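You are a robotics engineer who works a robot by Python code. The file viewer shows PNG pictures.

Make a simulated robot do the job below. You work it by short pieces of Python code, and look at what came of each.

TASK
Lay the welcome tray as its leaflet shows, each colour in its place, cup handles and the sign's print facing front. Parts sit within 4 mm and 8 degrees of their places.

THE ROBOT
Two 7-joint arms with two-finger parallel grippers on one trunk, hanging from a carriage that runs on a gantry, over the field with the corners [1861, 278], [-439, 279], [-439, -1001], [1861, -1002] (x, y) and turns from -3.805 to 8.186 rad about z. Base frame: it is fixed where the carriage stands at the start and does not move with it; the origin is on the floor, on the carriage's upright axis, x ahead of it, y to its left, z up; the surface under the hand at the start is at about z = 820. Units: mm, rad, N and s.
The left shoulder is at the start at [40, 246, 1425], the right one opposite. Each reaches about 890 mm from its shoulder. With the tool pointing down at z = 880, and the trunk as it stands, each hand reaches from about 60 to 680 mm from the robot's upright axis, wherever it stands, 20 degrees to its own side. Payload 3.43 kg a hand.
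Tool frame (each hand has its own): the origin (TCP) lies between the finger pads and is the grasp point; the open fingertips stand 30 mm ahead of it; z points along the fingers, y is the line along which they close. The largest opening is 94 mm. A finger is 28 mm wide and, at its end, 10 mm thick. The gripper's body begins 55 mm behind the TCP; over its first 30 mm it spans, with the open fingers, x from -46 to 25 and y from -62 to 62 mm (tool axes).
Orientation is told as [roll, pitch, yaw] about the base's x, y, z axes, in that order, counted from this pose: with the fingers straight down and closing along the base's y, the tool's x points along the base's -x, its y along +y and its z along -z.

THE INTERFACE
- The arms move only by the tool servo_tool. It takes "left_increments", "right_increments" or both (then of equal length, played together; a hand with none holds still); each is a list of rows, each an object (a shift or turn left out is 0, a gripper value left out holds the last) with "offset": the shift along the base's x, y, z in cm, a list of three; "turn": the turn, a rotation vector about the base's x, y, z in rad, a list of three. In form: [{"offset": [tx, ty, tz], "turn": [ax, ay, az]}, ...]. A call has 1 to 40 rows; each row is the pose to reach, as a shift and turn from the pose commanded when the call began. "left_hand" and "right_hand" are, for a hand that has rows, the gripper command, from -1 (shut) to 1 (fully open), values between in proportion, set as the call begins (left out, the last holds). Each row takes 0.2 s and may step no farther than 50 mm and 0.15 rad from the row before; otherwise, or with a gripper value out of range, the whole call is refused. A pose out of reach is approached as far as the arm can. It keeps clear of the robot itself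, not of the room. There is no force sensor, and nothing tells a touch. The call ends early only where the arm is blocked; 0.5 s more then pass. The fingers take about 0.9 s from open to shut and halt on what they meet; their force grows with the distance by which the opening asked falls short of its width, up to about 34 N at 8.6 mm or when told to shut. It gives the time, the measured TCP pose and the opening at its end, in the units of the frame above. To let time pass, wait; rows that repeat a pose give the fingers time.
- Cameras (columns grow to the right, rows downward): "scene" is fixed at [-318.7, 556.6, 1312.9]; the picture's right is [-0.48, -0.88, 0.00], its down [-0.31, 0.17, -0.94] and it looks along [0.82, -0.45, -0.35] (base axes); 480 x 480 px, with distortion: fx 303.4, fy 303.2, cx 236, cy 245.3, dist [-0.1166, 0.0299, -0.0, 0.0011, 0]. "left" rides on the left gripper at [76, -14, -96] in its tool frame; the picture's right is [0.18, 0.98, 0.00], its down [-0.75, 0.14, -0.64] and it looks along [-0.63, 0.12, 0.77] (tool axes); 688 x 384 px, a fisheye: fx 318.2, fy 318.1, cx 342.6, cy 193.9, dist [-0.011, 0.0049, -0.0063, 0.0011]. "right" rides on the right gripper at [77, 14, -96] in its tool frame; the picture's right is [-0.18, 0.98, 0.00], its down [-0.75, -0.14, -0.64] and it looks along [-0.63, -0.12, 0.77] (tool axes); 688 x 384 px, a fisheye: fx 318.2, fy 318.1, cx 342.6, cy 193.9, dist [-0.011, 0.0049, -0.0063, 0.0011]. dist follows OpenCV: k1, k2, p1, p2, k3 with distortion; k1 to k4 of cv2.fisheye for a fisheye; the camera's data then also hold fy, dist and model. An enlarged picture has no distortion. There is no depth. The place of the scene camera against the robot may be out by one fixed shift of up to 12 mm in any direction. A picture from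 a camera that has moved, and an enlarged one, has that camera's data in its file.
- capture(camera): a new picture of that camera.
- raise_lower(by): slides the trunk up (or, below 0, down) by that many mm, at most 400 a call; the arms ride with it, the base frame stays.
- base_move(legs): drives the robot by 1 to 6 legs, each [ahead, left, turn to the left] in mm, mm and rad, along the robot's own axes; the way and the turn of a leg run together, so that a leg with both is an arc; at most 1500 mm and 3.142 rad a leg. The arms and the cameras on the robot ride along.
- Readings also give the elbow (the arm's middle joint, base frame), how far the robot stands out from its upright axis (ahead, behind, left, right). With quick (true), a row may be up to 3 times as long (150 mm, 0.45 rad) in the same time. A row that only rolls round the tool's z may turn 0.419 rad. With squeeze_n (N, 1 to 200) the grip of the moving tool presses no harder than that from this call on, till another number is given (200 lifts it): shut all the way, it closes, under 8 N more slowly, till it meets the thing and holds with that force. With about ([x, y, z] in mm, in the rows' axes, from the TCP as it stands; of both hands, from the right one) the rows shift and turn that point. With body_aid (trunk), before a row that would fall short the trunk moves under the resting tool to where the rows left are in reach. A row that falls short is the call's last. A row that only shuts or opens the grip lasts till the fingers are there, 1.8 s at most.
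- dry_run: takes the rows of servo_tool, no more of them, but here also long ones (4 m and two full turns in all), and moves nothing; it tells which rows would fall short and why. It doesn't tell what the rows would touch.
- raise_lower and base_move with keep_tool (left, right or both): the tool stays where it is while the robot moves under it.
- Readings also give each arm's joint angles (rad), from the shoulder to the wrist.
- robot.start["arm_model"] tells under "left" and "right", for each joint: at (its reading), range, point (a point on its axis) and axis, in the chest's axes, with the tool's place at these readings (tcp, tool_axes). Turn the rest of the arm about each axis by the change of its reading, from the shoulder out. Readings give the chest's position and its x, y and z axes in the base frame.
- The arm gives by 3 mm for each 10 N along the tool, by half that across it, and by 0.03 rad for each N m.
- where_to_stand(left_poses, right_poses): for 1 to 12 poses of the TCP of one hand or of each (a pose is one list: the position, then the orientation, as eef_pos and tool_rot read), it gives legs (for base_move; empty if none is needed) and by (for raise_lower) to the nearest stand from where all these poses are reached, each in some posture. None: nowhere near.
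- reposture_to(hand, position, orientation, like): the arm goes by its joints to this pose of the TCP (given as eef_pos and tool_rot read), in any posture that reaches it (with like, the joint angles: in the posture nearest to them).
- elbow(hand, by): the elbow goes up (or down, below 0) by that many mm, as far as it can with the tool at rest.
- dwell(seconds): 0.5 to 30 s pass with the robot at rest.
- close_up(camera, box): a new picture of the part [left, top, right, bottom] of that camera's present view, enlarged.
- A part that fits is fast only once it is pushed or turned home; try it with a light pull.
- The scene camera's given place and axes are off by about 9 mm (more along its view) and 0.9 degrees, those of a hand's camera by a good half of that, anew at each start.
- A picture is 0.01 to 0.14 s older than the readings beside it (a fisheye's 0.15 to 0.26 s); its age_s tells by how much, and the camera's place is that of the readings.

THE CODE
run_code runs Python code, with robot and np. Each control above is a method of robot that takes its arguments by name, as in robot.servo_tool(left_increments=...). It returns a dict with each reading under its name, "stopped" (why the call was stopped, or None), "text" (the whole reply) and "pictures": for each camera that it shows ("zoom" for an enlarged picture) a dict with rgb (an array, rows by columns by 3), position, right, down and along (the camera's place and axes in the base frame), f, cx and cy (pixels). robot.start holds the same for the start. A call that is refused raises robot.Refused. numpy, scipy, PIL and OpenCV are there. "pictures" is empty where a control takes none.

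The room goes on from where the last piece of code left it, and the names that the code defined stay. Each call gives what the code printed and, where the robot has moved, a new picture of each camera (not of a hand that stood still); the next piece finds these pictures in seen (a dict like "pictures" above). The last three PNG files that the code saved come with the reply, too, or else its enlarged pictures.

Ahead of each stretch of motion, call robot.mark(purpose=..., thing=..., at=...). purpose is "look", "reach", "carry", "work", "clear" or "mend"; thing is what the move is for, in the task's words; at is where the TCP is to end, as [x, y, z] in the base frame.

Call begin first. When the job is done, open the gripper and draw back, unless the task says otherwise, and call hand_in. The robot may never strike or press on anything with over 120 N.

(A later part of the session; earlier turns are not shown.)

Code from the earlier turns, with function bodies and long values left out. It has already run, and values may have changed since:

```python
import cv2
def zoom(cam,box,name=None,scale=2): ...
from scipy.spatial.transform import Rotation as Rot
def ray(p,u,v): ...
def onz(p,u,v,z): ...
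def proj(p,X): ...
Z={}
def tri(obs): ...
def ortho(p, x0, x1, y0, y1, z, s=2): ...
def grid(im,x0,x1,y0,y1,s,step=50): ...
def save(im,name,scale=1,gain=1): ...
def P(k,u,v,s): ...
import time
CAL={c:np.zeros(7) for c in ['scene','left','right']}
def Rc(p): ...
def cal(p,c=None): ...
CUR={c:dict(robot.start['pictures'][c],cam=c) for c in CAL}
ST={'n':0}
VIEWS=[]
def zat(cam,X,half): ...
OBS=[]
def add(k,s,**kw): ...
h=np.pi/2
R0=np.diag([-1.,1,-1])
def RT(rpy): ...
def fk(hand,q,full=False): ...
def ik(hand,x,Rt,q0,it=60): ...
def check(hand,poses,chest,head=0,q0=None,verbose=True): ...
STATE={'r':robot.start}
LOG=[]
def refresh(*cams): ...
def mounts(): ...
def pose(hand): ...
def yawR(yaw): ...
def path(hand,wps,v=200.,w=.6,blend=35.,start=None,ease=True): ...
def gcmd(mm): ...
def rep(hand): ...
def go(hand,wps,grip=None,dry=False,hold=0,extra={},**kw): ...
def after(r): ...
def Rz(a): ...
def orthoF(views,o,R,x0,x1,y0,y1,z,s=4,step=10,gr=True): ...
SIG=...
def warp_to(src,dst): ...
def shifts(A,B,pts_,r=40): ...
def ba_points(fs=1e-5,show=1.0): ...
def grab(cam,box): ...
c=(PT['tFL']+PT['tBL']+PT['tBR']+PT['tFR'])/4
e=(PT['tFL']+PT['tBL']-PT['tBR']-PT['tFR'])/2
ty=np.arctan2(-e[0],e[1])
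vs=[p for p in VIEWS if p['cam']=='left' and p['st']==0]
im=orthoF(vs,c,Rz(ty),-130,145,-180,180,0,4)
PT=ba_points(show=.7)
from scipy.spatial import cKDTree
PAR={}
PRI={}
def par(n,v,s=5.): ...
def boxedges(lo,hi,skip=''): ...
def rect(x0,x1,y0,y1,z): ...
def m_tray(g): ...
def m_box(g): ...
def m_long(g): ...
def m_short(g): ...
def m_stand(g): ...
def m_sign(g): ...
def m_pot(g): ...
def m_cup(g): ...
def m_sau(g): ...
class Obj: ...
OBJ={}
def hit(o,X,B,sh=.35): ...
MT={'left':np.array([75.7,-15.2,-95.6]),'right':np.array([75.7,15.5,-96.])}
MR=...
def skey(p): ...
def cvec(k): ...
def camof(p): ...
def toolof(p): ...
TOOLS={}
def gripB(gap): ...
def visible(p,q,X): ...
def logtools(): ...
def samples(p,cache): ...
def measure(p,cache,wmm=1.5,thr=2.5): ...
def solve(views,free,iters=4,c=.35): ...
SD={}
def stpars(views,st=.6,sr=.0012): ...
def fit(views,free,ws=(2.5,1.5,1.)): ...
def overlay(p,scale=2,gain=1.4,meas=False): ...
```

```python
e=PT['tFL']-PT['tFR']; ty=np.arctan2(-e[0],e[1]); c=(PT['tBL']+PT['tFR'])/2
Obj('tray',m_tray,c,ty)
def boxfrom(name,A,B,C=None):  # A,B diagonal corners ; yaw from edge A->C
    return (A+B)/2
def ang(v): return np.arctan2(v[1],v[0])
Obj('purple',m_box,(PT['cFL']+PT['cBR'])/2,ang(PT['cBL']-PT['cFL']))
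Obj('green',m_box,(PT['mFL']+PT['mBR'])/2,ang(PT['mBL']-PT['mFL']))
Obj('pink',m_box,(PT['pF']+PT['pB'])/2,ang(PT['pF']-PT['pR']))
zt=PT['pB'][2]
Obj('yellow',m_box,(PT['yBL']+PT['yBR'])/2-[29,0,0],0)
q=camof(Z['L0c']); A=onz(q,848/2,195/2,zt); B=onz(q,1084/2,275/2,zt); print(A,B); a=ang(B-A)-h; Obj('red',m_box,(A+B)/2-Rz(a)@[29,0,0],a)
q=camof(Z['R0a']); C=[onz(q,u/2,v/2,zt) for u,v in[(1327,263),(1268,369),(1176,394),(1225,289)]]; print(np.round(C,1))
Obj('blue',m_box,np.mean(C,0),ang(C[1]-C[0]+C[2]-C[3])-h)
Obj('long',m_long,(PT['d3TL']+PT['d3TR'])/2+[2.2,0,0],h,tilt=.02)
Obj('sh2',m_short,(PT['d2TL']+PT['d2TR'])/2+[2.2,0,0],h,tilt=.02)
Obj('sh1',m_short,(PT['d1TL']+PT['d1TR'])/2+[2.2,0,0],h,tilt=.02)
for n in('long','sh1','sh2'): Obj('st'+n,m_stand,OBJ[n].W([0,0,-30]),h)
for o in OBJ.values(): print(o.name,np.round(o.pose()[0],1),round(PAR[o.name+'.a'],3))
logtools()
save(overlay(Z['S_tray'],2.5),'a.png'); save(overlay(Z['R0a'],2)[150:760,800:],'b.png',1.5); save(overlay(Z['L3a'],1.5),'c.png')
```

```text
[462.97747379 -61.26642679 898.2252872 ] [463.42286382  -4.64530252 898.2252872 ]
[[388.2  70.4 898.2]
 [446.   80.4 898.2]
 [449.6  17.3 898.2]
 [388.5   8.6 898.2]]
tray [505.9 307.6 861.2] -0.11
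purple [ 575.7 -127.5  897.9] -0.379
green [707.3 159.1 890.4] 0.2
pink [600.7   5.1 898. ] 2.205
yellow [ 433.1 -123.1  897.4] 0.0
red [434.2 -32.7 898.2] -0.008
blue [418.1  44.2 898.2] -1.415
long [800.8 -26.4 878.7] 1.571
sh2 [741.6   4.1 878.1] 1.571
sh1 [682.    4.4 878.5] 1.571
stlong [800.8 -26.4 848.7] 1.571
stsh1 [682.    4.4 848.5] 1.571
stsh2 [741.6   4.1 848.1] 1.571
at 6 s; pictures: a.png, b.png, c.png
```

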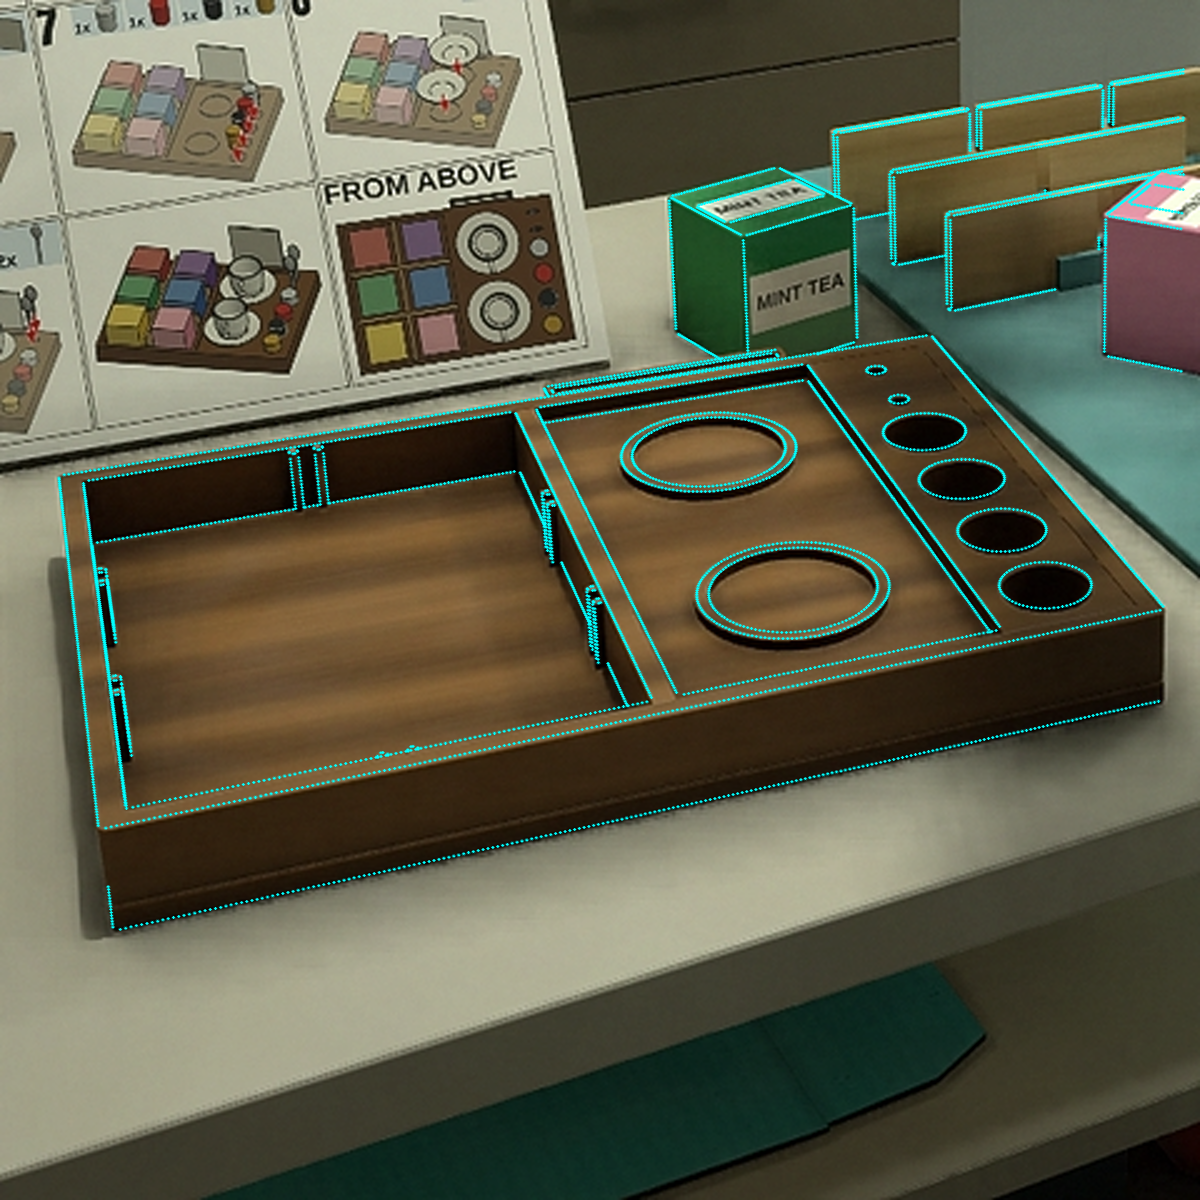

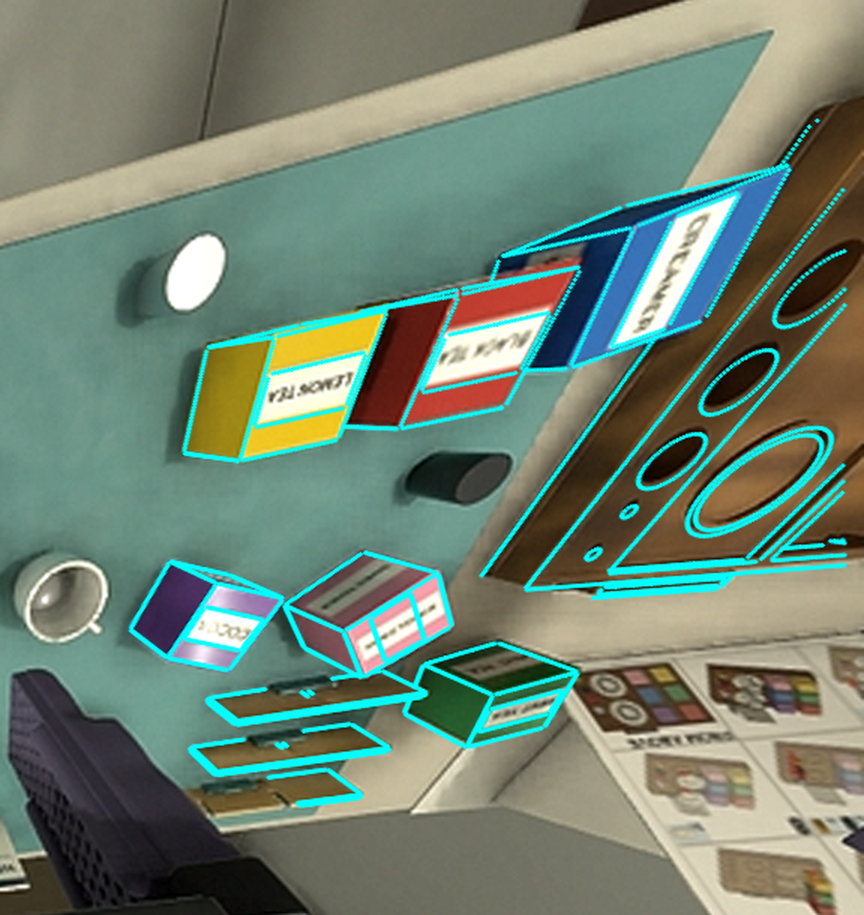

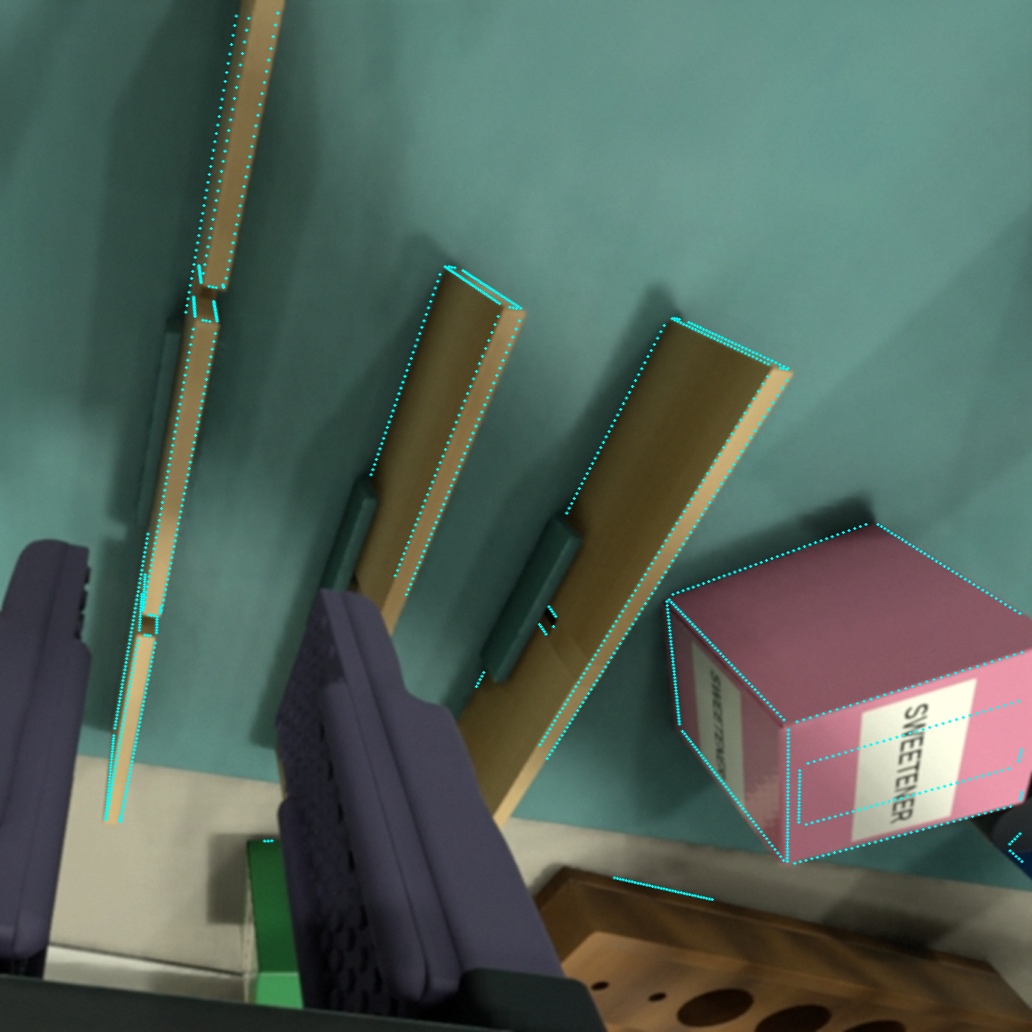

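```python
def setp(n,v,s=None): PAR[n]=float(v); PRI[n]=(float(v),PRI[n][1] if s is None else s)
setp('pink.a',2.205+h-2*np.pi); setp('blue.a',1.69); setp('blue.y',44.5)
def gripB(gap): return [([-48,-64,-130],[25.5,64,-53]),([-16,gap/2-1,-56],[16,gap/2+22,0]),([-16,-gap/2-22,-56],[16,-gap/2+1,0]),([-15,gap/2-1,0],[15,gap/2+14,32]),([-15,-gap/2-14,0],[15,-gap/2+1,32])]
def allp(names): return [k for n in names for k in OBJ[n].pp+OBJ[n].dims]
CAMP=['%s#%d'%(c_,i) for c_ in CAL for i in range(6)]
names=[n for n in OBJ if not n.startswith('st')]
t=time.time(); print(fit(VIEWS,CAMP+stpars(VIEWS)+allp(names),ws=(3,2,1.5,1,.8)),time.time()-t)
def show(pre): print(' '.join('%s=%.2f'%(k,PAR[k]) if abs(PAR[k])>.1 else '%s=%.4f'%(k,PAR[k]) for k in PAR if k.startswith(pre) and '.' not in k))
def showo(*ns):
    for n in ns: print(n,np.round(OBJ[n].pose()[0],2),'yaw %.4f r %.4f p %.4f'%tuple(PAR[n+'.'+k] for k in 'arp'),'sd',[round(float(SD.get(n+'.'+k,0)),2) for k in 'xyz'])
for pre in 'TBLSD': show(pre)
showo(*names)
for k in list(CAL)+sorted({skey(p) for p in VIEWS if p['cam']!='scene'}): print(k,np.round(cvec(k),4),np.round([SD[k+'#%d'%i] for i in range(6)],4))
print([(p['cam'][0],p['st'],int(p['f']),round(float(np.median(np.abs(p['res']))),2)) for p in VIEWS if p.get('M')])
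```

```text
(41915, 0.105) 9.156113147735596
TD=238.90 TW=338.48 Tt=7.92 TH=34.58 Tzf=-25.61 Tvm=3.94 Tvb=-113.36 Tzs=-6.13 Thy=-137.28 Ts1=94.51 Ts2=65.60 Tp1=35.70 Tp2=-6.08 Tp3=-47.92 Tp4=-89.70 Trs=3.57 Trp=15.47 Tr1=55.73 Tr2=-55.77 Try=-57.61 Trz=-1.83 Tri=28.51 Tro=32.65 Tsw=6.25 Trt=2.71 Trl=3.84 Trbz=-0.20 Tdy=0.0393 Tsx=37.34 Tgx=123.84 Tgy=-60.27 Tgz=0.92 Tgw=3.71 Tgl=90.99 Tgt=3.20
Bx=59.21 By=57.17 Bh=65.01 Blx=24.00 Bly=51.21 Blz=0.44
LL=221.63 Lnx=37.41
SL=155.78
Dt=4.79 Dh=45.65 Dn=6.13
tray [503.22 306.18 860.64] yaw -0.1060 r 0.0000 p 0.0000 sd [0.89, 0.92, 1.46]
purple [ 576.13 -130.1   898.21] yaw -0.3841 r 0.0000 p 0.0000 sd [0.88, 0.84, 1.46]
green [705.98 158.66 890.31] yaw 0.1945 r 0.0000 p 0.0000 sd [0.58, 0.58, 1.46]
pink [600.09   3.35 898.19] yaw -2.4995 r 0.0000 p 0.0000 sd [0.69, 0.7, 1.46]
yellow [ 432.73 -126.07  898.18] yaw -0.0017 r 0.0000 p 0.0000 sd [1.02, 1.06, 1.46]
red [432.74 -36.49 898.18] yaw 0.0015 r 0.0000 p 0.0000 sd [0.92, 1.0, 1.46]
blue [419.83  42.32 898.15] yaw 1.6773 r 0.0000 p 0.0000 sd [0.88, 0.99, 1.46]
long [801.4  -26.54 878.49] yaw 1.5701 r -0.0020 p 0.0006 sd [0.66, 0.63, 1.46]
sh2 [741.57   3.24 878.54] yaw 1.5713 r -0.0018 p -0.0004 sd [0.62, 0.6, 1.46]
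sh1 [681.83   3.36 878.53] yaw 1.5706 r -0.0005 p 0.0006 sd [0.63, 0.62, 1.46]
scene [  0.6505 -10.5709   7.9767  -0.001   -0.0039  -0.0083] [2.8541 1.3958 2.5028 0.0002 0.0023 0.0009]
left [-2.0867  1.4772  7.0572  0.0058  0.0015 -0.0042] [0.7562 1.061  1.3421 0.0009 0.0018 0.002 ]
right [-2.9237  0.744  -0.4549  0.0046 -0.004   0.004 ] [1.3519 1.5372 1.6975 0.0009 0.0018 0.002 ]
left@0 [ 0.1487 -0.294   0.227  -0.0001 -0.     -0.0003] [0.5792 0.5347 0.5071 0.0009 0.0009 0.0009]
left@3 [-0.1788  0.3153 -0.1564  0.0002  0.0001  0.0003] [0.5795 0.5348 0.5058 0.0009 0.0009 0.0009]
right@0 [ 0.3694  0.4032  0.5625  0.0006 -0.0001  0.0005] [0.5211 0.473  0.4612 0.0009 0.0009 0.0009]
right@3 [-0.4115 -0.3925 -0.5671 -0.0005  0.     -0.0004] [0.5185 0.4743 0.4593 0.0009 0.0009 0.0009]
[('l', 0, 314, 0.12), ('l', 0, 798, 0.07), ('r', 0, 160, 0.21), ('s', 0, 1073, 0.15), ('r', 0, 689, 0.12), ('l', 0, 326, 0.18), ('s', 0, 3301, 0.12), ('s', 0, 4216, 0.14), ('s', 0, 973, 0.13), ('l', 0, 534, 0.11), ('l', 0, 377, 0.09), ('l', 0, 696, 0.08), ('l', 0, 1875, 0.08), ('l', 0, 548, 0.08), ('s', 0, 2575, 0.12), ('s', 0, 2108, 0.09), ('s', 0, 2783, 0.13), ('s', 0, 2875, 0.07), ('s', 0, 2558, 0.06), ('s', 0, 1884, 0.11), ('s', 0, 2125, 0.11), ('s', 0, 2833, 0.18), ('s', 0, 2268, 0.16), ('s', 0, 2463, 0.11), ('s', 0, 3914, 0.11), ('r', 0, 1428, 0.09), ('r', 0, 695, 0.09), ('r', 0, 1019, 0.08), ('r', 0, 994, 0.05), ('r', 0, 996, 0.1), ('l', 3, 529, 0.12), ('l', 3, 915, 0.13), ('l', 3, 360, 0.13), ('l', 3, 302, 0.26), ('l', 3, 964, 0.04), ('r', 3, 868, 0.05), ('r', 3, 1263, 0.06), ('r', 3, 370, 0.08), ('r', 3, 888, 0.06)]
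at 6 s; pictures: none, as the robot has not moved
```

```python
def intool(p):
    q=camof(p); o,R=toolof(p); q=dict(q); q['position']=R.T@(q['position']-o)
    for k in('right','down','along'): q[k]=R.T@q[k]
    return q
def ony(q,u,v,y):
    d=ray(q,u,v); return q['position']+d*(y-q['position'][1])/d[1]
q=intool(Z['L3a']); print(q['position'])
for u,v,y in[(322,591,18),(278,720,18)]: print(np.round(ony(q,(u+.5)/1.5-.5,(v+.5)/1.5-.5,y),1))
print(np.round(onz(q,88/1.5,548/1.5,30),1),np.round(onz(q,322/1.5,591/1.5,30),1))
q=intool(Z['L0b']); print(np.round(ony(q,886/2,785/2,-47),1),np.round(ony(q,895/2,1085/2,-47),1),np.round(onz(q,886/2,785/2,30),1))
q=intool(Z['Lleaf']); print(np.round(ony(q,170/1.5,288/1.5,47),1),np.round(ony(q,103/1.5,410/1.5,47),1),np.round(onz(q,170/1.5,288/1.5,30),1))
print(toolof(Z['L3a']))
o,R=toolof(Z['L3a'])
a=zat('scene',o,60); b=zat('right',[o+[0,0,-10]],45)
def drawtool(p,hand_pose,gap,scale=2,gain=1.6):
    o,R=hand_pose; im=cv2.resize(np.clip(p['rgb']*gain,0,255).astype('uint8'),None,fx=scale,fy=scale,interpolation=cv2.INTER_CUBIC); q=camof(p)
    for s in(-1,1):
        C=np.array([[-14,s*gap/2,0],[-14,s*gap/2,30],[14,s*gap/2,30],[14,s*gap/2,0],[14,s*gap/2,30],[14,s*(gap/2+10),30],[-14,s*(gap/2+10),30],[-14,s*gap/2,30]])@R.T+o
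        cv2.polylines(im,[np.round(((proj(q,C)+.5)*scale-.5)*8).astype('int32')],False,(0,255,255),1,cv2.LINE_AA,3)
    return im
save(drawtool(a,(o,R),36),'a.png'); save(drawtool(b,(o,R),36,1.5),'b.png')
```

```text
[ 69.73740333 -16.20701307 -91.15314983]
[13.3 18.  22.1]
[-12.8  18.   21.8]
[  9.7 -19.7  30. ] [ 9.4 20.4 30. ]
[ 14.5 -47.   20.3] [-12.2 -47.   20.3] [  9.7 -49.7  30. ]
[13.1 47.  22.5] [-14.3  47.   24. ] [ 9.4 51.2 30. ]
(array([797.8451632 , -25.834523  , 964.80326538]), array([[-0.00190174, -0.99999806, -0.00050882],
       [-0.99999813,  0.00190192, -0.00035855],
       [ 0.00035952,  0.00050813, -0.99999981]]))
at 6 s; pictures: a.png, b.png
```

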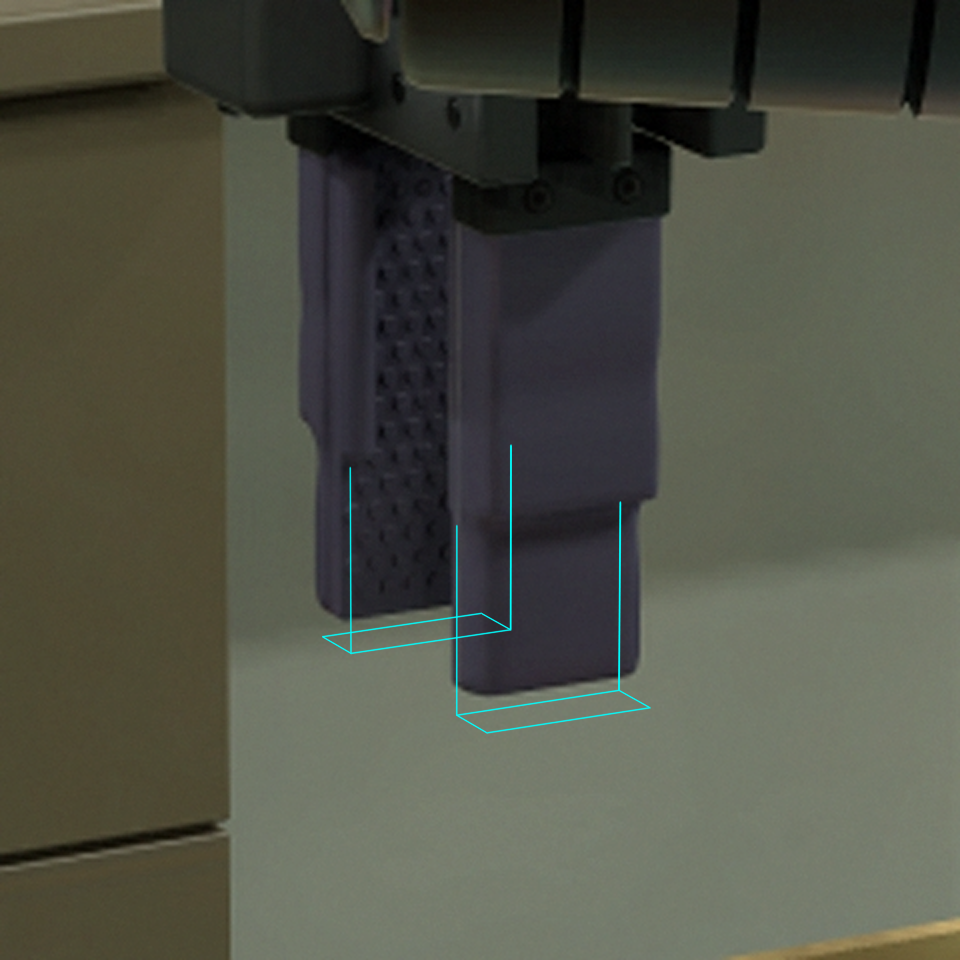

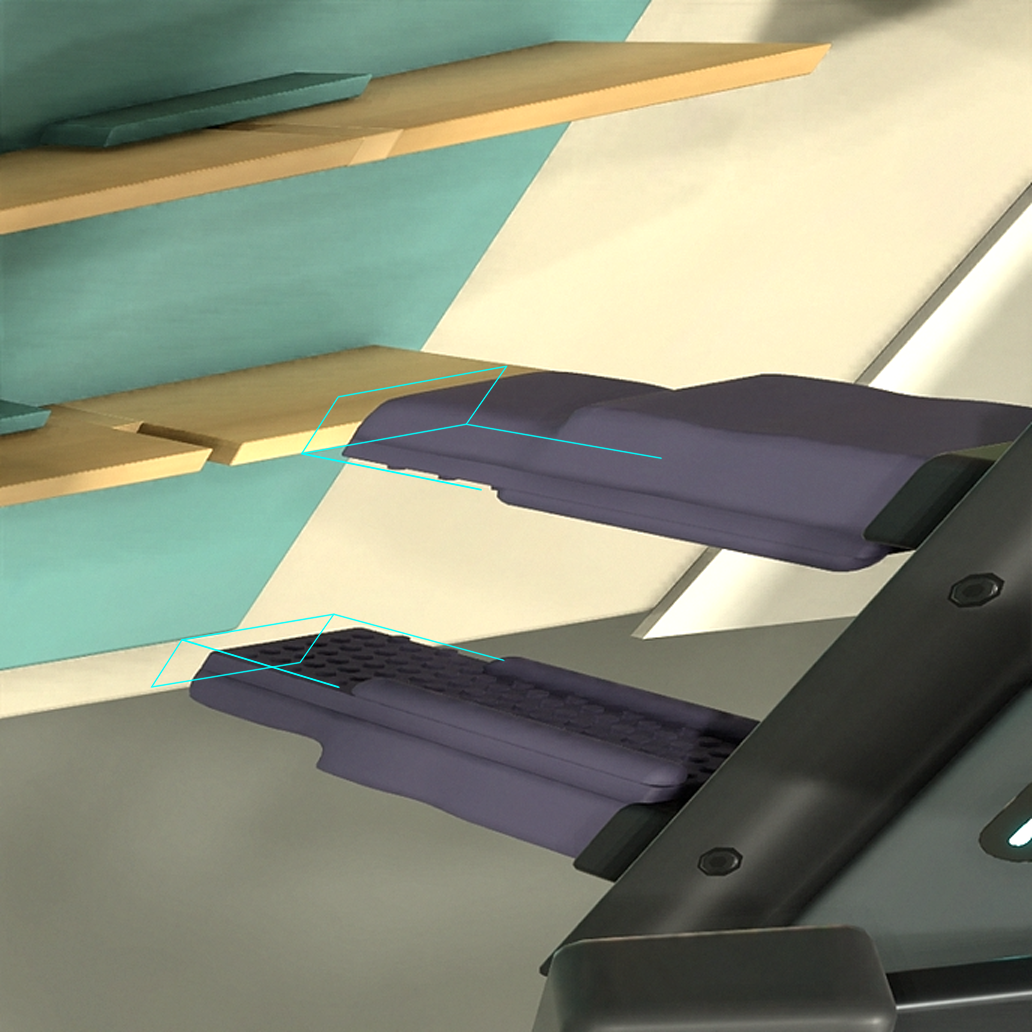

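```python
for n in OBJ: setp(n+'.z',PAR[n+'.z']-6)
setp('tray.z',854.6,.2)
for k in PAR:
    if k[0] in 'TBLSD' or '.' in k: PRI[k]=(PAR[k],PRI[k][1])
for c_ in('left','right'): PRI[c_+'#2']=(0,10)
for k,v in dict(gw=5.5,gx=124.3,gz=0,gt=2.7).items(): setp('T'+k,v)
print(solve(VIEWS,CAMP+stpars(VIEWS)+allp(names),iters=6,c=20))
print(fit(VIEWS,CAMP+stpars(VIEWS)+allp(names),ws=(1.2,.8,.8)))
for pre in 'TBLSD': show(pre)
showo(*names)
for k in list(CAL)+sorted({skey(p) for p in VIEWS if p['cam']!='scene'}): print(k,np.round(cvec(k),4))
def cal(p,c=None):
    c=np.r_[cvec(p['cam']),0] if c is None else c
    R=Rc(p); q=dict(p); q['position']=np.array(p['position'])+R@c[:3]
    R2=R@Rot.from_rotvec(c[3:6]).as_matrix(); q['right'],q['down'],q['along']=R2[:,0],R2[:,1],R2[:,2]
    return q
def upd_mount():
    for hand in('left','right'):
        T=[];Q=[]
        for st,r,pc in [(0,robot.start,robot.start['pictures'])]+LOG:
            if hand in pc:
                R=RT(r[hand+'_tool_rot']); T.append(R.T@(pc[hand]['position']-np.array(r[hand+'_eef_pos']))); Q.append(R.T@Rc(pc[hand]))
        MT[hand]=np.mean(T,0); MR[hand]=Rot.from_matrix(Q).mean().as_matrix()
upd_mount(); print(MT)
def meas(hand):
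    r=STATE['r']; p=CUR[hand]; R2=Rc(p)@MR[hand].T; R1=RT(r[hand+'_tool_rot'])
    return (np.array(r[hand+'_eef_pos'])+p['position']-R2@MT[hand])/2,Rot.from_matrix([R1,R2]).mean().as_matrix()
EST={k:[*meas(k),.4**2] for k in('left','right')}
def pose(hand): return EST[hand][0].copy(),EST[hand][1].copy()
def kal(hand):
    p,R,v=EST[hand]; pm,Rm=meas(hand); k=v/(v+.42**2)
    if np.linalg.norm(pm-p)>2.5: k=1
    EST[hand]=[p+k*(pm-p),Rot.from_rotvec(k*Rot.from_matrix(Rm@R.T).as_rotvec()).as_matrix()@R,max(v*(1-k),.02)]
def rpy(R): return Rot.from_matrix(R@R0.T).as_euler('xyz')
def rep(hand):
    r=STATE['r']; pm,Rm=meas(hand)
    print('t',r['time'],hand,'meas',np.round(pm,1),np.round(rpy(Rm),4),'aim',np.round(EST[hand][0],1),'gap',r[hand+'_finger_gap'],'q',np.round(r[hand+'_joint angles'],2))
def go(hand,wps,grip=None,dry=False,hold=0,extra={},contact=False,settle=False,pre=0,**kw):
    rows=path(hand,wps,**kw) if wps else [{'offset':[0,0,0]}]
    rows=[{'offset':[0,0,0]}]*pre+rows+[rows[-1]]*hold
    if dry:
        print(len(rows),robot.dry_run(**{hand+'_increments':rows})['text']); return
    a={hand+'_increments':rows}; a.update(extra)
    if grip is not None: a[hand+'_hand']=-1. if grip=='shut' else gcmd(grip)
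    r=robot.servo_tool(**a); after(r)
    p,R,v=EST[hand]; d=np.array(rows[-1]['offset'])*10; tr=np.array(rows[-1].get('turn',[0,0,0]))
    EST[hand]=[p+d,Rot.from_rotvec(tr).as_matrix()@R,v+(.004*np.linalg.norm(d)+.5*np.linalg.norm(tr))**2]
    if not contact: kal(hand)
    if 'short' in r['text'] or r['stopped']: print(r['text'])
    if settle: still(hand,contact)
    else: rep(hand)
    return r
def still(hand,contact=False):
    after(robot.dwell(seconds=.5))
    if not contact: kal(hand)
    rep(hand)
print(toolof(Z['L3a'])[0],EST['left'][0])
```

```text
(41915, 0.11)
(43343, 0.106)
TD=239.59 TW=339.44 Tt=7.95 TH=34.66 Tzf=-25.68 Tvm=3.95 Tvb=-113.70 Tzs=-6.15 Thy=-137.65 Ts1=94.80 Ts2=65.83 Tp1=35.84 Tp2=-6.05 Tp3=-48.04 Tp4=-89.92 Trs=3.54 Trp=15.46 Tr1=55.90 Tr2=-55.92 Try=-57.77 Trz=-1.82 Tri=28.59 Tro=32.74 Tsw=6.27 Trt=2.72 Trl=3.86 Trbz=-0.20 Tdy=0.0427 Tsx=37.44 Tgx=124.20 Tgy=-60.43 Tgz=0.93 Tgw=3.72 Tgl=91.20 Tgt=3.22
Bx=59.40 By=57.33 Bh=65.18 Blx=24.07 Bly=51.35 Blz=0.45
LL=222.27 Lnx=37.52
SL=156.22
Dt=4.80 Dh=45.78 Dn=6.16
tray [502.21 306.28 854.61] yaw -0.1047 r 0.0000 p 0.0000 sd [0.89, 0.93, 0.2]
purple [ 575.91 -131.13  892.29] yaw -0.3827 r 0.0000 p 0.0000 sd [0.89, 0.84, 0.22]
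green [705.74 158.6  884.36] yaw 0.1950 r 0.0000 p 0.0000 sd [0.58, 0.58, 0.21]
pink [599.76   2.72 892.29] yaw -2.4978 r 0.0000 p 0.0000 sd [0.69, 0.7, 0.22]
yellow [ 432.13 -127.29  892.26] yaw -0.0003 r 0.0000 p 0.0000 sd [1.03, 1.06, 0.22]
red [432.01 -37.46 892.26] yaw 0.0028 r 0.0000 p 0.0000 sd [0.93, 1.0, 0.22]
blue [418.96  41.55 892.23] yaw 1.6786 r 0.0000 p 0.0000 sd [0.89, 1.0, 0.22]
long [801.67 -26.97 872.54] yaw 1.5716 r -0.0023 p 0.0009 sd [0.66, 0.63, 0.21]
sh2 [741.64   2.83 872.57] yaw 1.5726 r -0.0023 p -0.0003 sd [0.62, 0.6, 0.21]
sh1 [681.72   2.84 872.58] yaw 1.5722 r -0.0004 p 0.0005 sd [0.64, 0.62, 0.21]
scene [ 2.6445 -5.0471  6.7926 -0.001  -0.0052 -0.0088]
left [-2.3728 -2.3855 10.6521  0.0056  0.0023 -0.0053]
right [-4.8313 -2.0547  3.4197  0.0044 -0.0032  0.0029]
left@0 [ 0.1095 -0.1328  0.0944  0.0001  0.     -0.0002]
left@3 [-0.1437  0.0984 -0.0561 -0.     -0.      0.0002]
right@0 [ 0.1967  0.1702  0.4449  0.0007 -0.      0.0004]
right@3 [-0.2663 -0.1997 -0.4326 -0.0007 -0.     -0.0004]
{'left': array([ 76.12803824, -14.92087706, -95.0329965 ]), 'right': array([ 75.52449929,  16.01698089, -96.34671301])}
[798.10246249 -25.46115083 965.19621635] [798.28429076 -24.86507329 965.64325401]
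at 6 s; pictures: none, as the robot has not moved
```

```python
tg=OBJ['long'].W([0,0,5]); yw=PAR['long.a']
robot.mark(purpose='reach',thing='long divider',at=list(map(float,tg)))
go('left',[(tg+[0,0,40],yawR(yw)),(tg,None)],v=150)
OBJ['long'].t1=ST['n']
go('left',[],grip='shut',settle=True)
a=zat('left',[OBJ['long'].W([0,0,0]),OBJ['long'].W([-70,0,0])],25); b=zat('right',[OBJ['long'].W([0,0,0])],60)
save(overlay(dict(a,st=3),1.5),'a.png'); save(b['rgb'],'b.png',1.3)
```

```text
t 7.4 left meas [799.8 -27.2 877.8] [-0.003  -0.0007  1.5758] aim [800.5 -27.1 877.7] gap 36.0 q [ 0.53 -0.26 -0.34  0.81  0.22 -1.39  1.78]
t 9.1 left meas [799.1 -27.8 876.8] [-0.0016  0.0004  1.5756] aim [799.8 -27.3 877.4] gap 7.7 q [ 0.53 -0.26 -0.34  0.81  0.22 -1.39  1.78]
at 9 s; pictures: scene, left, a.png, b.png
```

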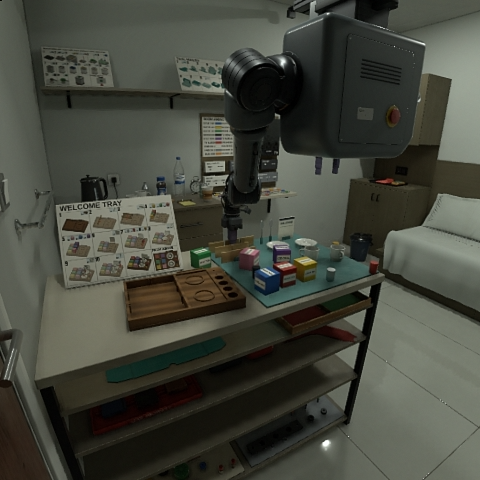

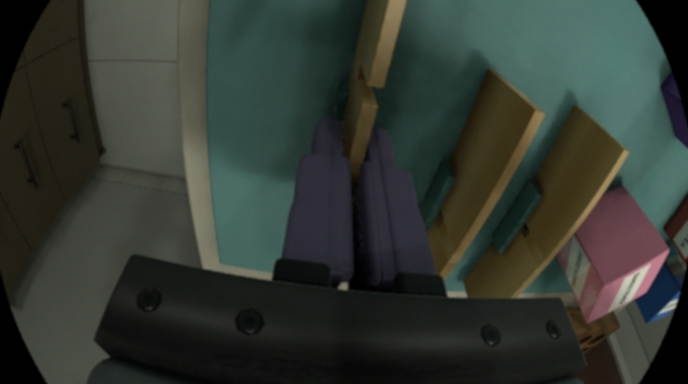

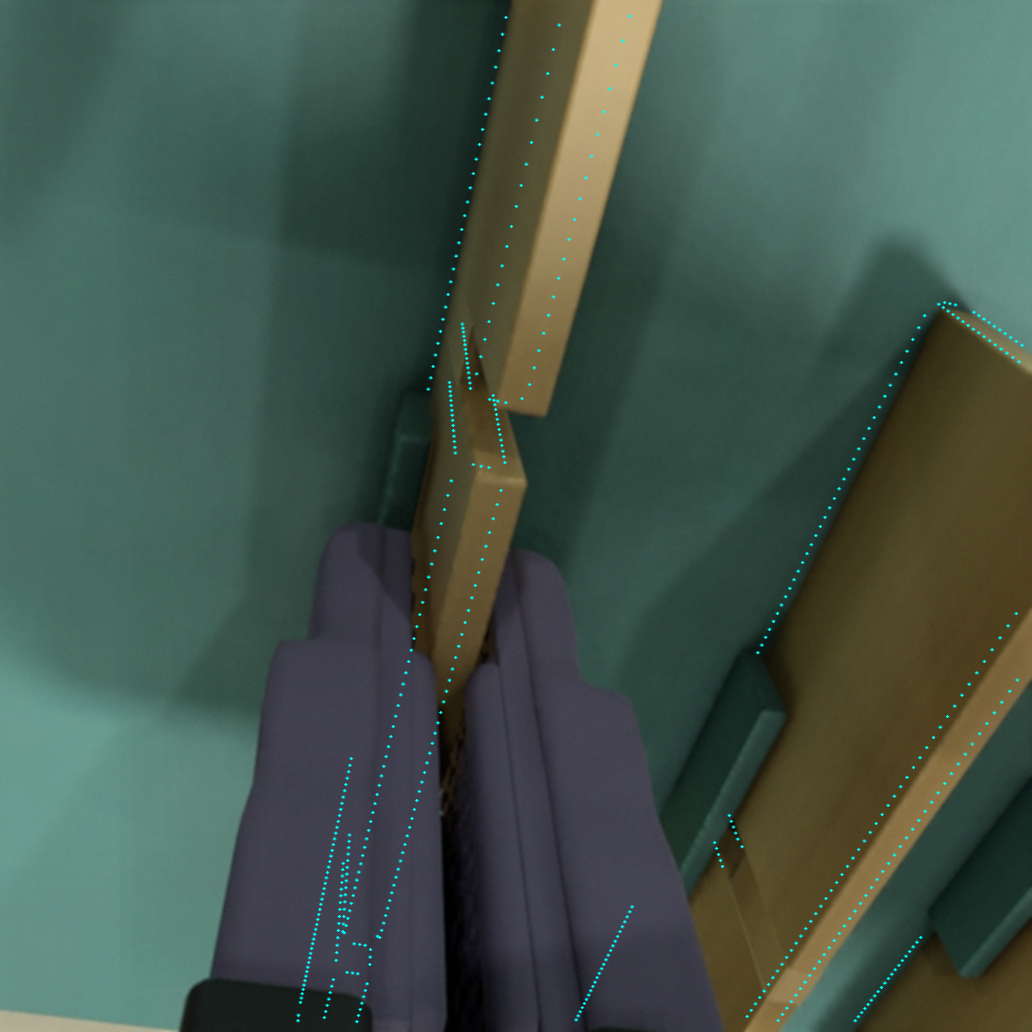

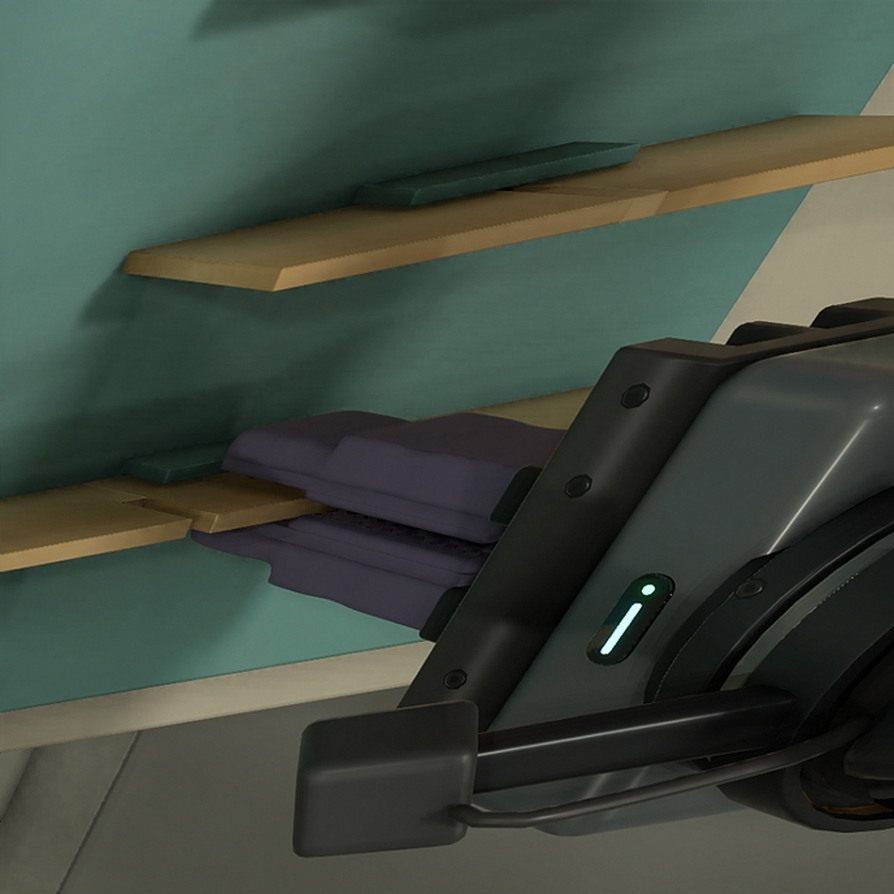

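```python
def clone(old,new,t0=None,t1=1e9,tilt=.03,sig=3.,pos=None,R=None):
    o=OBJ[old]; c0,R_=o.pose()
    if R is not None: R_=R
    if pos is not None: c0=pos
    e=Rot.from_matrix(R_).as_euler('xyz'); t0=ST['n'] if t0 is None else t0
    o.t1=min(o.t1,t0-1)
    n=Obj(new,o.model,c0,e[2],t0,t1,tilt,sig)
    if tilt: setp(new+'.r',e[0]); setp(new+'.p',e[1])
    return n
def now(): return [p for p in VIEWS if p['st']==ST['n']]
clone('long','long1',pos=OBJ['long'].W([0,0,0])+[-1.5,0,0])
zat('left',[[740,-70,870],[680,-70,870],[680,60,870],[600,0,890]],25)
zat('scene',[[800,-140,850],[800,85,850]],10); zat('right',[[800,-100,860]],60)
V=now(); print(fit(V,stpars(V)+OBJ['long1'].pp,ws=(2.5,1.5,.8))); showo('long1')
for k in sorted({skey(p) for p in V}): print(k,np.round(cvec(k),4))
o,R=toolof(V[0]); print(o,rpy(R)); c0,R1=OBJ['long1'].pose(); print(R.T@(c0-o),np.round(R.T@R1,4))
save(overlay(V[0],1.5),'a.png'); save(overlay(V[3],2),'b.png')
```

```text
(2608, 0.114)
long1 [800.33 -26.97 872.68] yaw 1.5764 r -0.0401 p 0.0001 sd [0.06, 0.05, 0.06]
left@6 [-0.8864 -0.4734 -0.1801  0.0014 -0.001  -0.0003]
right@6 [-0.2527  0.1057 -0.0538  0.0001  0.0005 -0.0003]
scene@6 [0. 0. 0. 0. 0. 0.]
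[799.802116   -27.92914752 877.21996617] [-0.0025429   0.00190813  1.57580648]
[-0.96112309 -0.51667985  4.53713909] [[-1.      0.0005  0.0018]
 [ 0.0006  0.9993  0.0375]
 [-0.0018  0.0375 -0.9993]]
at 9 s; pictures: a.png, b.png
```

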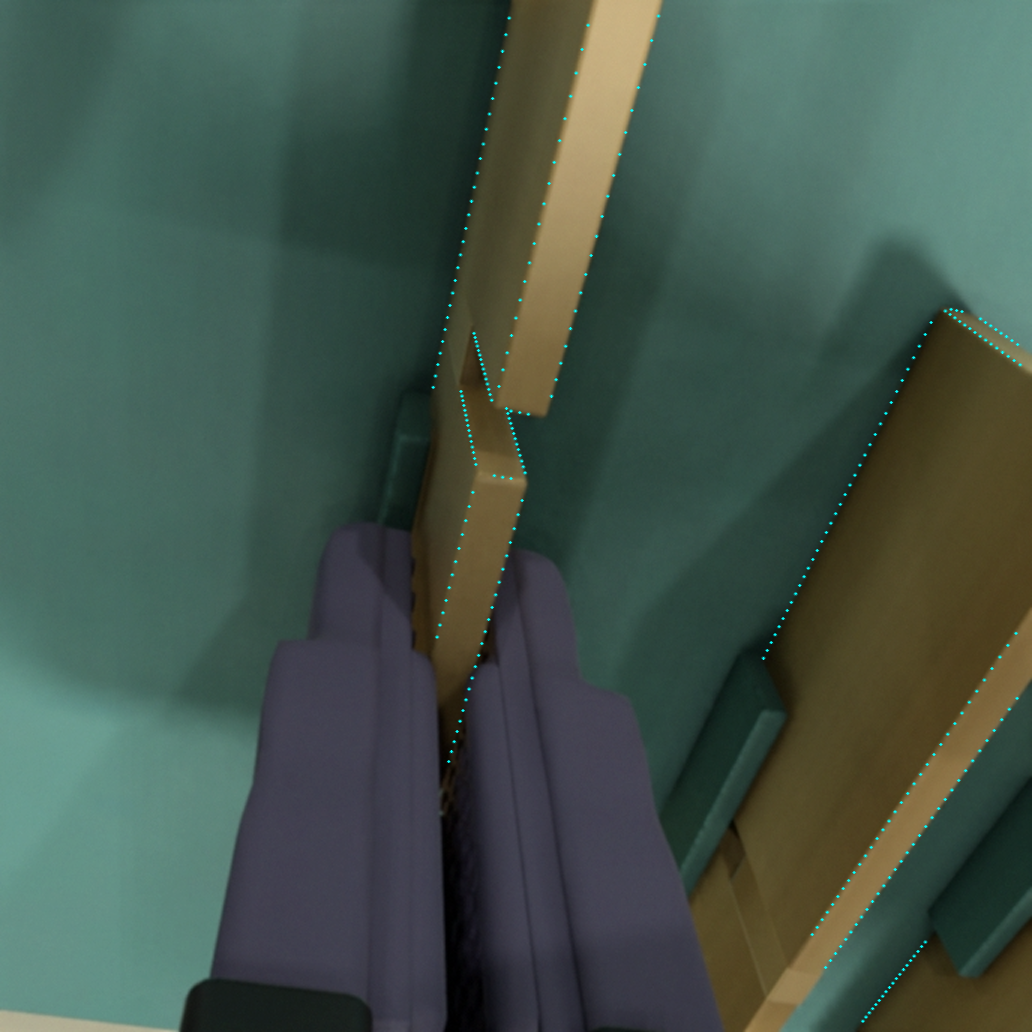

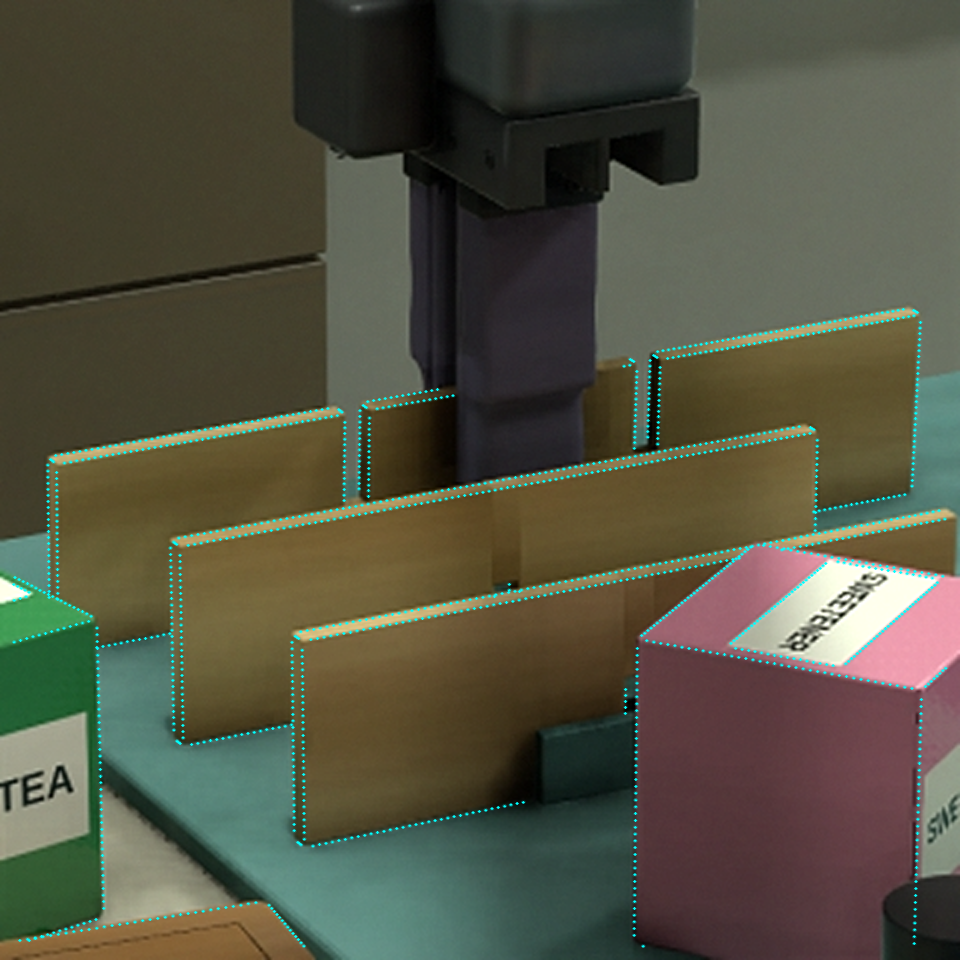

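```python
T=OBJ['tray']; yc=(PAR['Tvm']+PAR['TW']/2-PAR['Tt'])/2+PAR['Tdy']; ty=PAR['tray.a']
p,R=pose('left'); tg=T.W([0,yc,7+PAR['Dh']+4.5]); print(tg)
wps=[(p+[1.8,0,8],None),(p+[1.8,0,92],None),([610,90,975],yawR(.9)),([tg[0],tg[1],950],yawR(ty)),(tg,None)]
go('left',wps,dry=True)
robot.mark(purpose='carry',thing='long divider',at=list(map(float,tg)))
OBJ['long1'].t1=ST['n']
go('left',wps,settle=True,blend=30)
```

```text
[510.86797077 388.72434347 911.88731923]
20 left hand would fall short: row 15, 16, 17, 18 (row 15: the arm would meet the robot's body; short by 28.0 mm and 0.087 rad; another posture of the arm reaches the last pose; with body_aid the robot looks for a place from which the rows are in reach)
STOPPED stopped in row 16 (left hand): the arm was blocked (arm near the robot's body); the commanded pose is now the measured one
time: 12.6
left_eef_pos: [552.5, 257.2, 961.0]
left_tool_rot: [-0.006, 0.0, 0.343]
left_finger_gap: 3.9
left_joint angles: [-0.316, -0.131, 0.267, 2.149, -0.134, -1.812, 0.175]
left_elbow: [208.9, 161.9, 1092.1]
left hand out of reach, approached as far as the arm can: row 16 (row 16: the arm would meet the robot's body; short by 37.0 mm and 0.122 rad)
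right_eef_pos: [710.4, -463.2, 1176.6]
right_tool_rot: [0.001, -0.001, 0.003]
right_finger_gap: 94.0
right_joint angles: [-0.733, 2.278, 0.384, 1.831, -0.981, 0.37, 2.335]
right_elbow: [462.8, -543.9, 1572.2]
left joints allow a turn about the tool's z of: [0.0, -3.316]
trunk travel left (down, up): [-657.0, 124.0]
robot x, y, heading: [243.2, -49.6, 0.001]
stands out: [518.0, 108.0, 359.0, 580.0]
chest position: [244.1, -49.8, 1424.6]
chest axes: [[1.0, 0.0048, -0.0002], [-0.0048, 1.0, 0.0003], [0.0002, -0.0003, 1.0]]
stopped in row 16 (left hand): the arm was blocked (arm near the robot's body); the commanded pose is now the measured one
t 13.1 left meas [552.9 256.8 960.3] [-0.0065  0.0018  0.343 ] aim [552.6 256.7 961.1] gap 3.9 q [-0.32 -0.13  0.26  2.15 -0.13 -1.81  0.18]
at 13 s; pictures: scene, left
```

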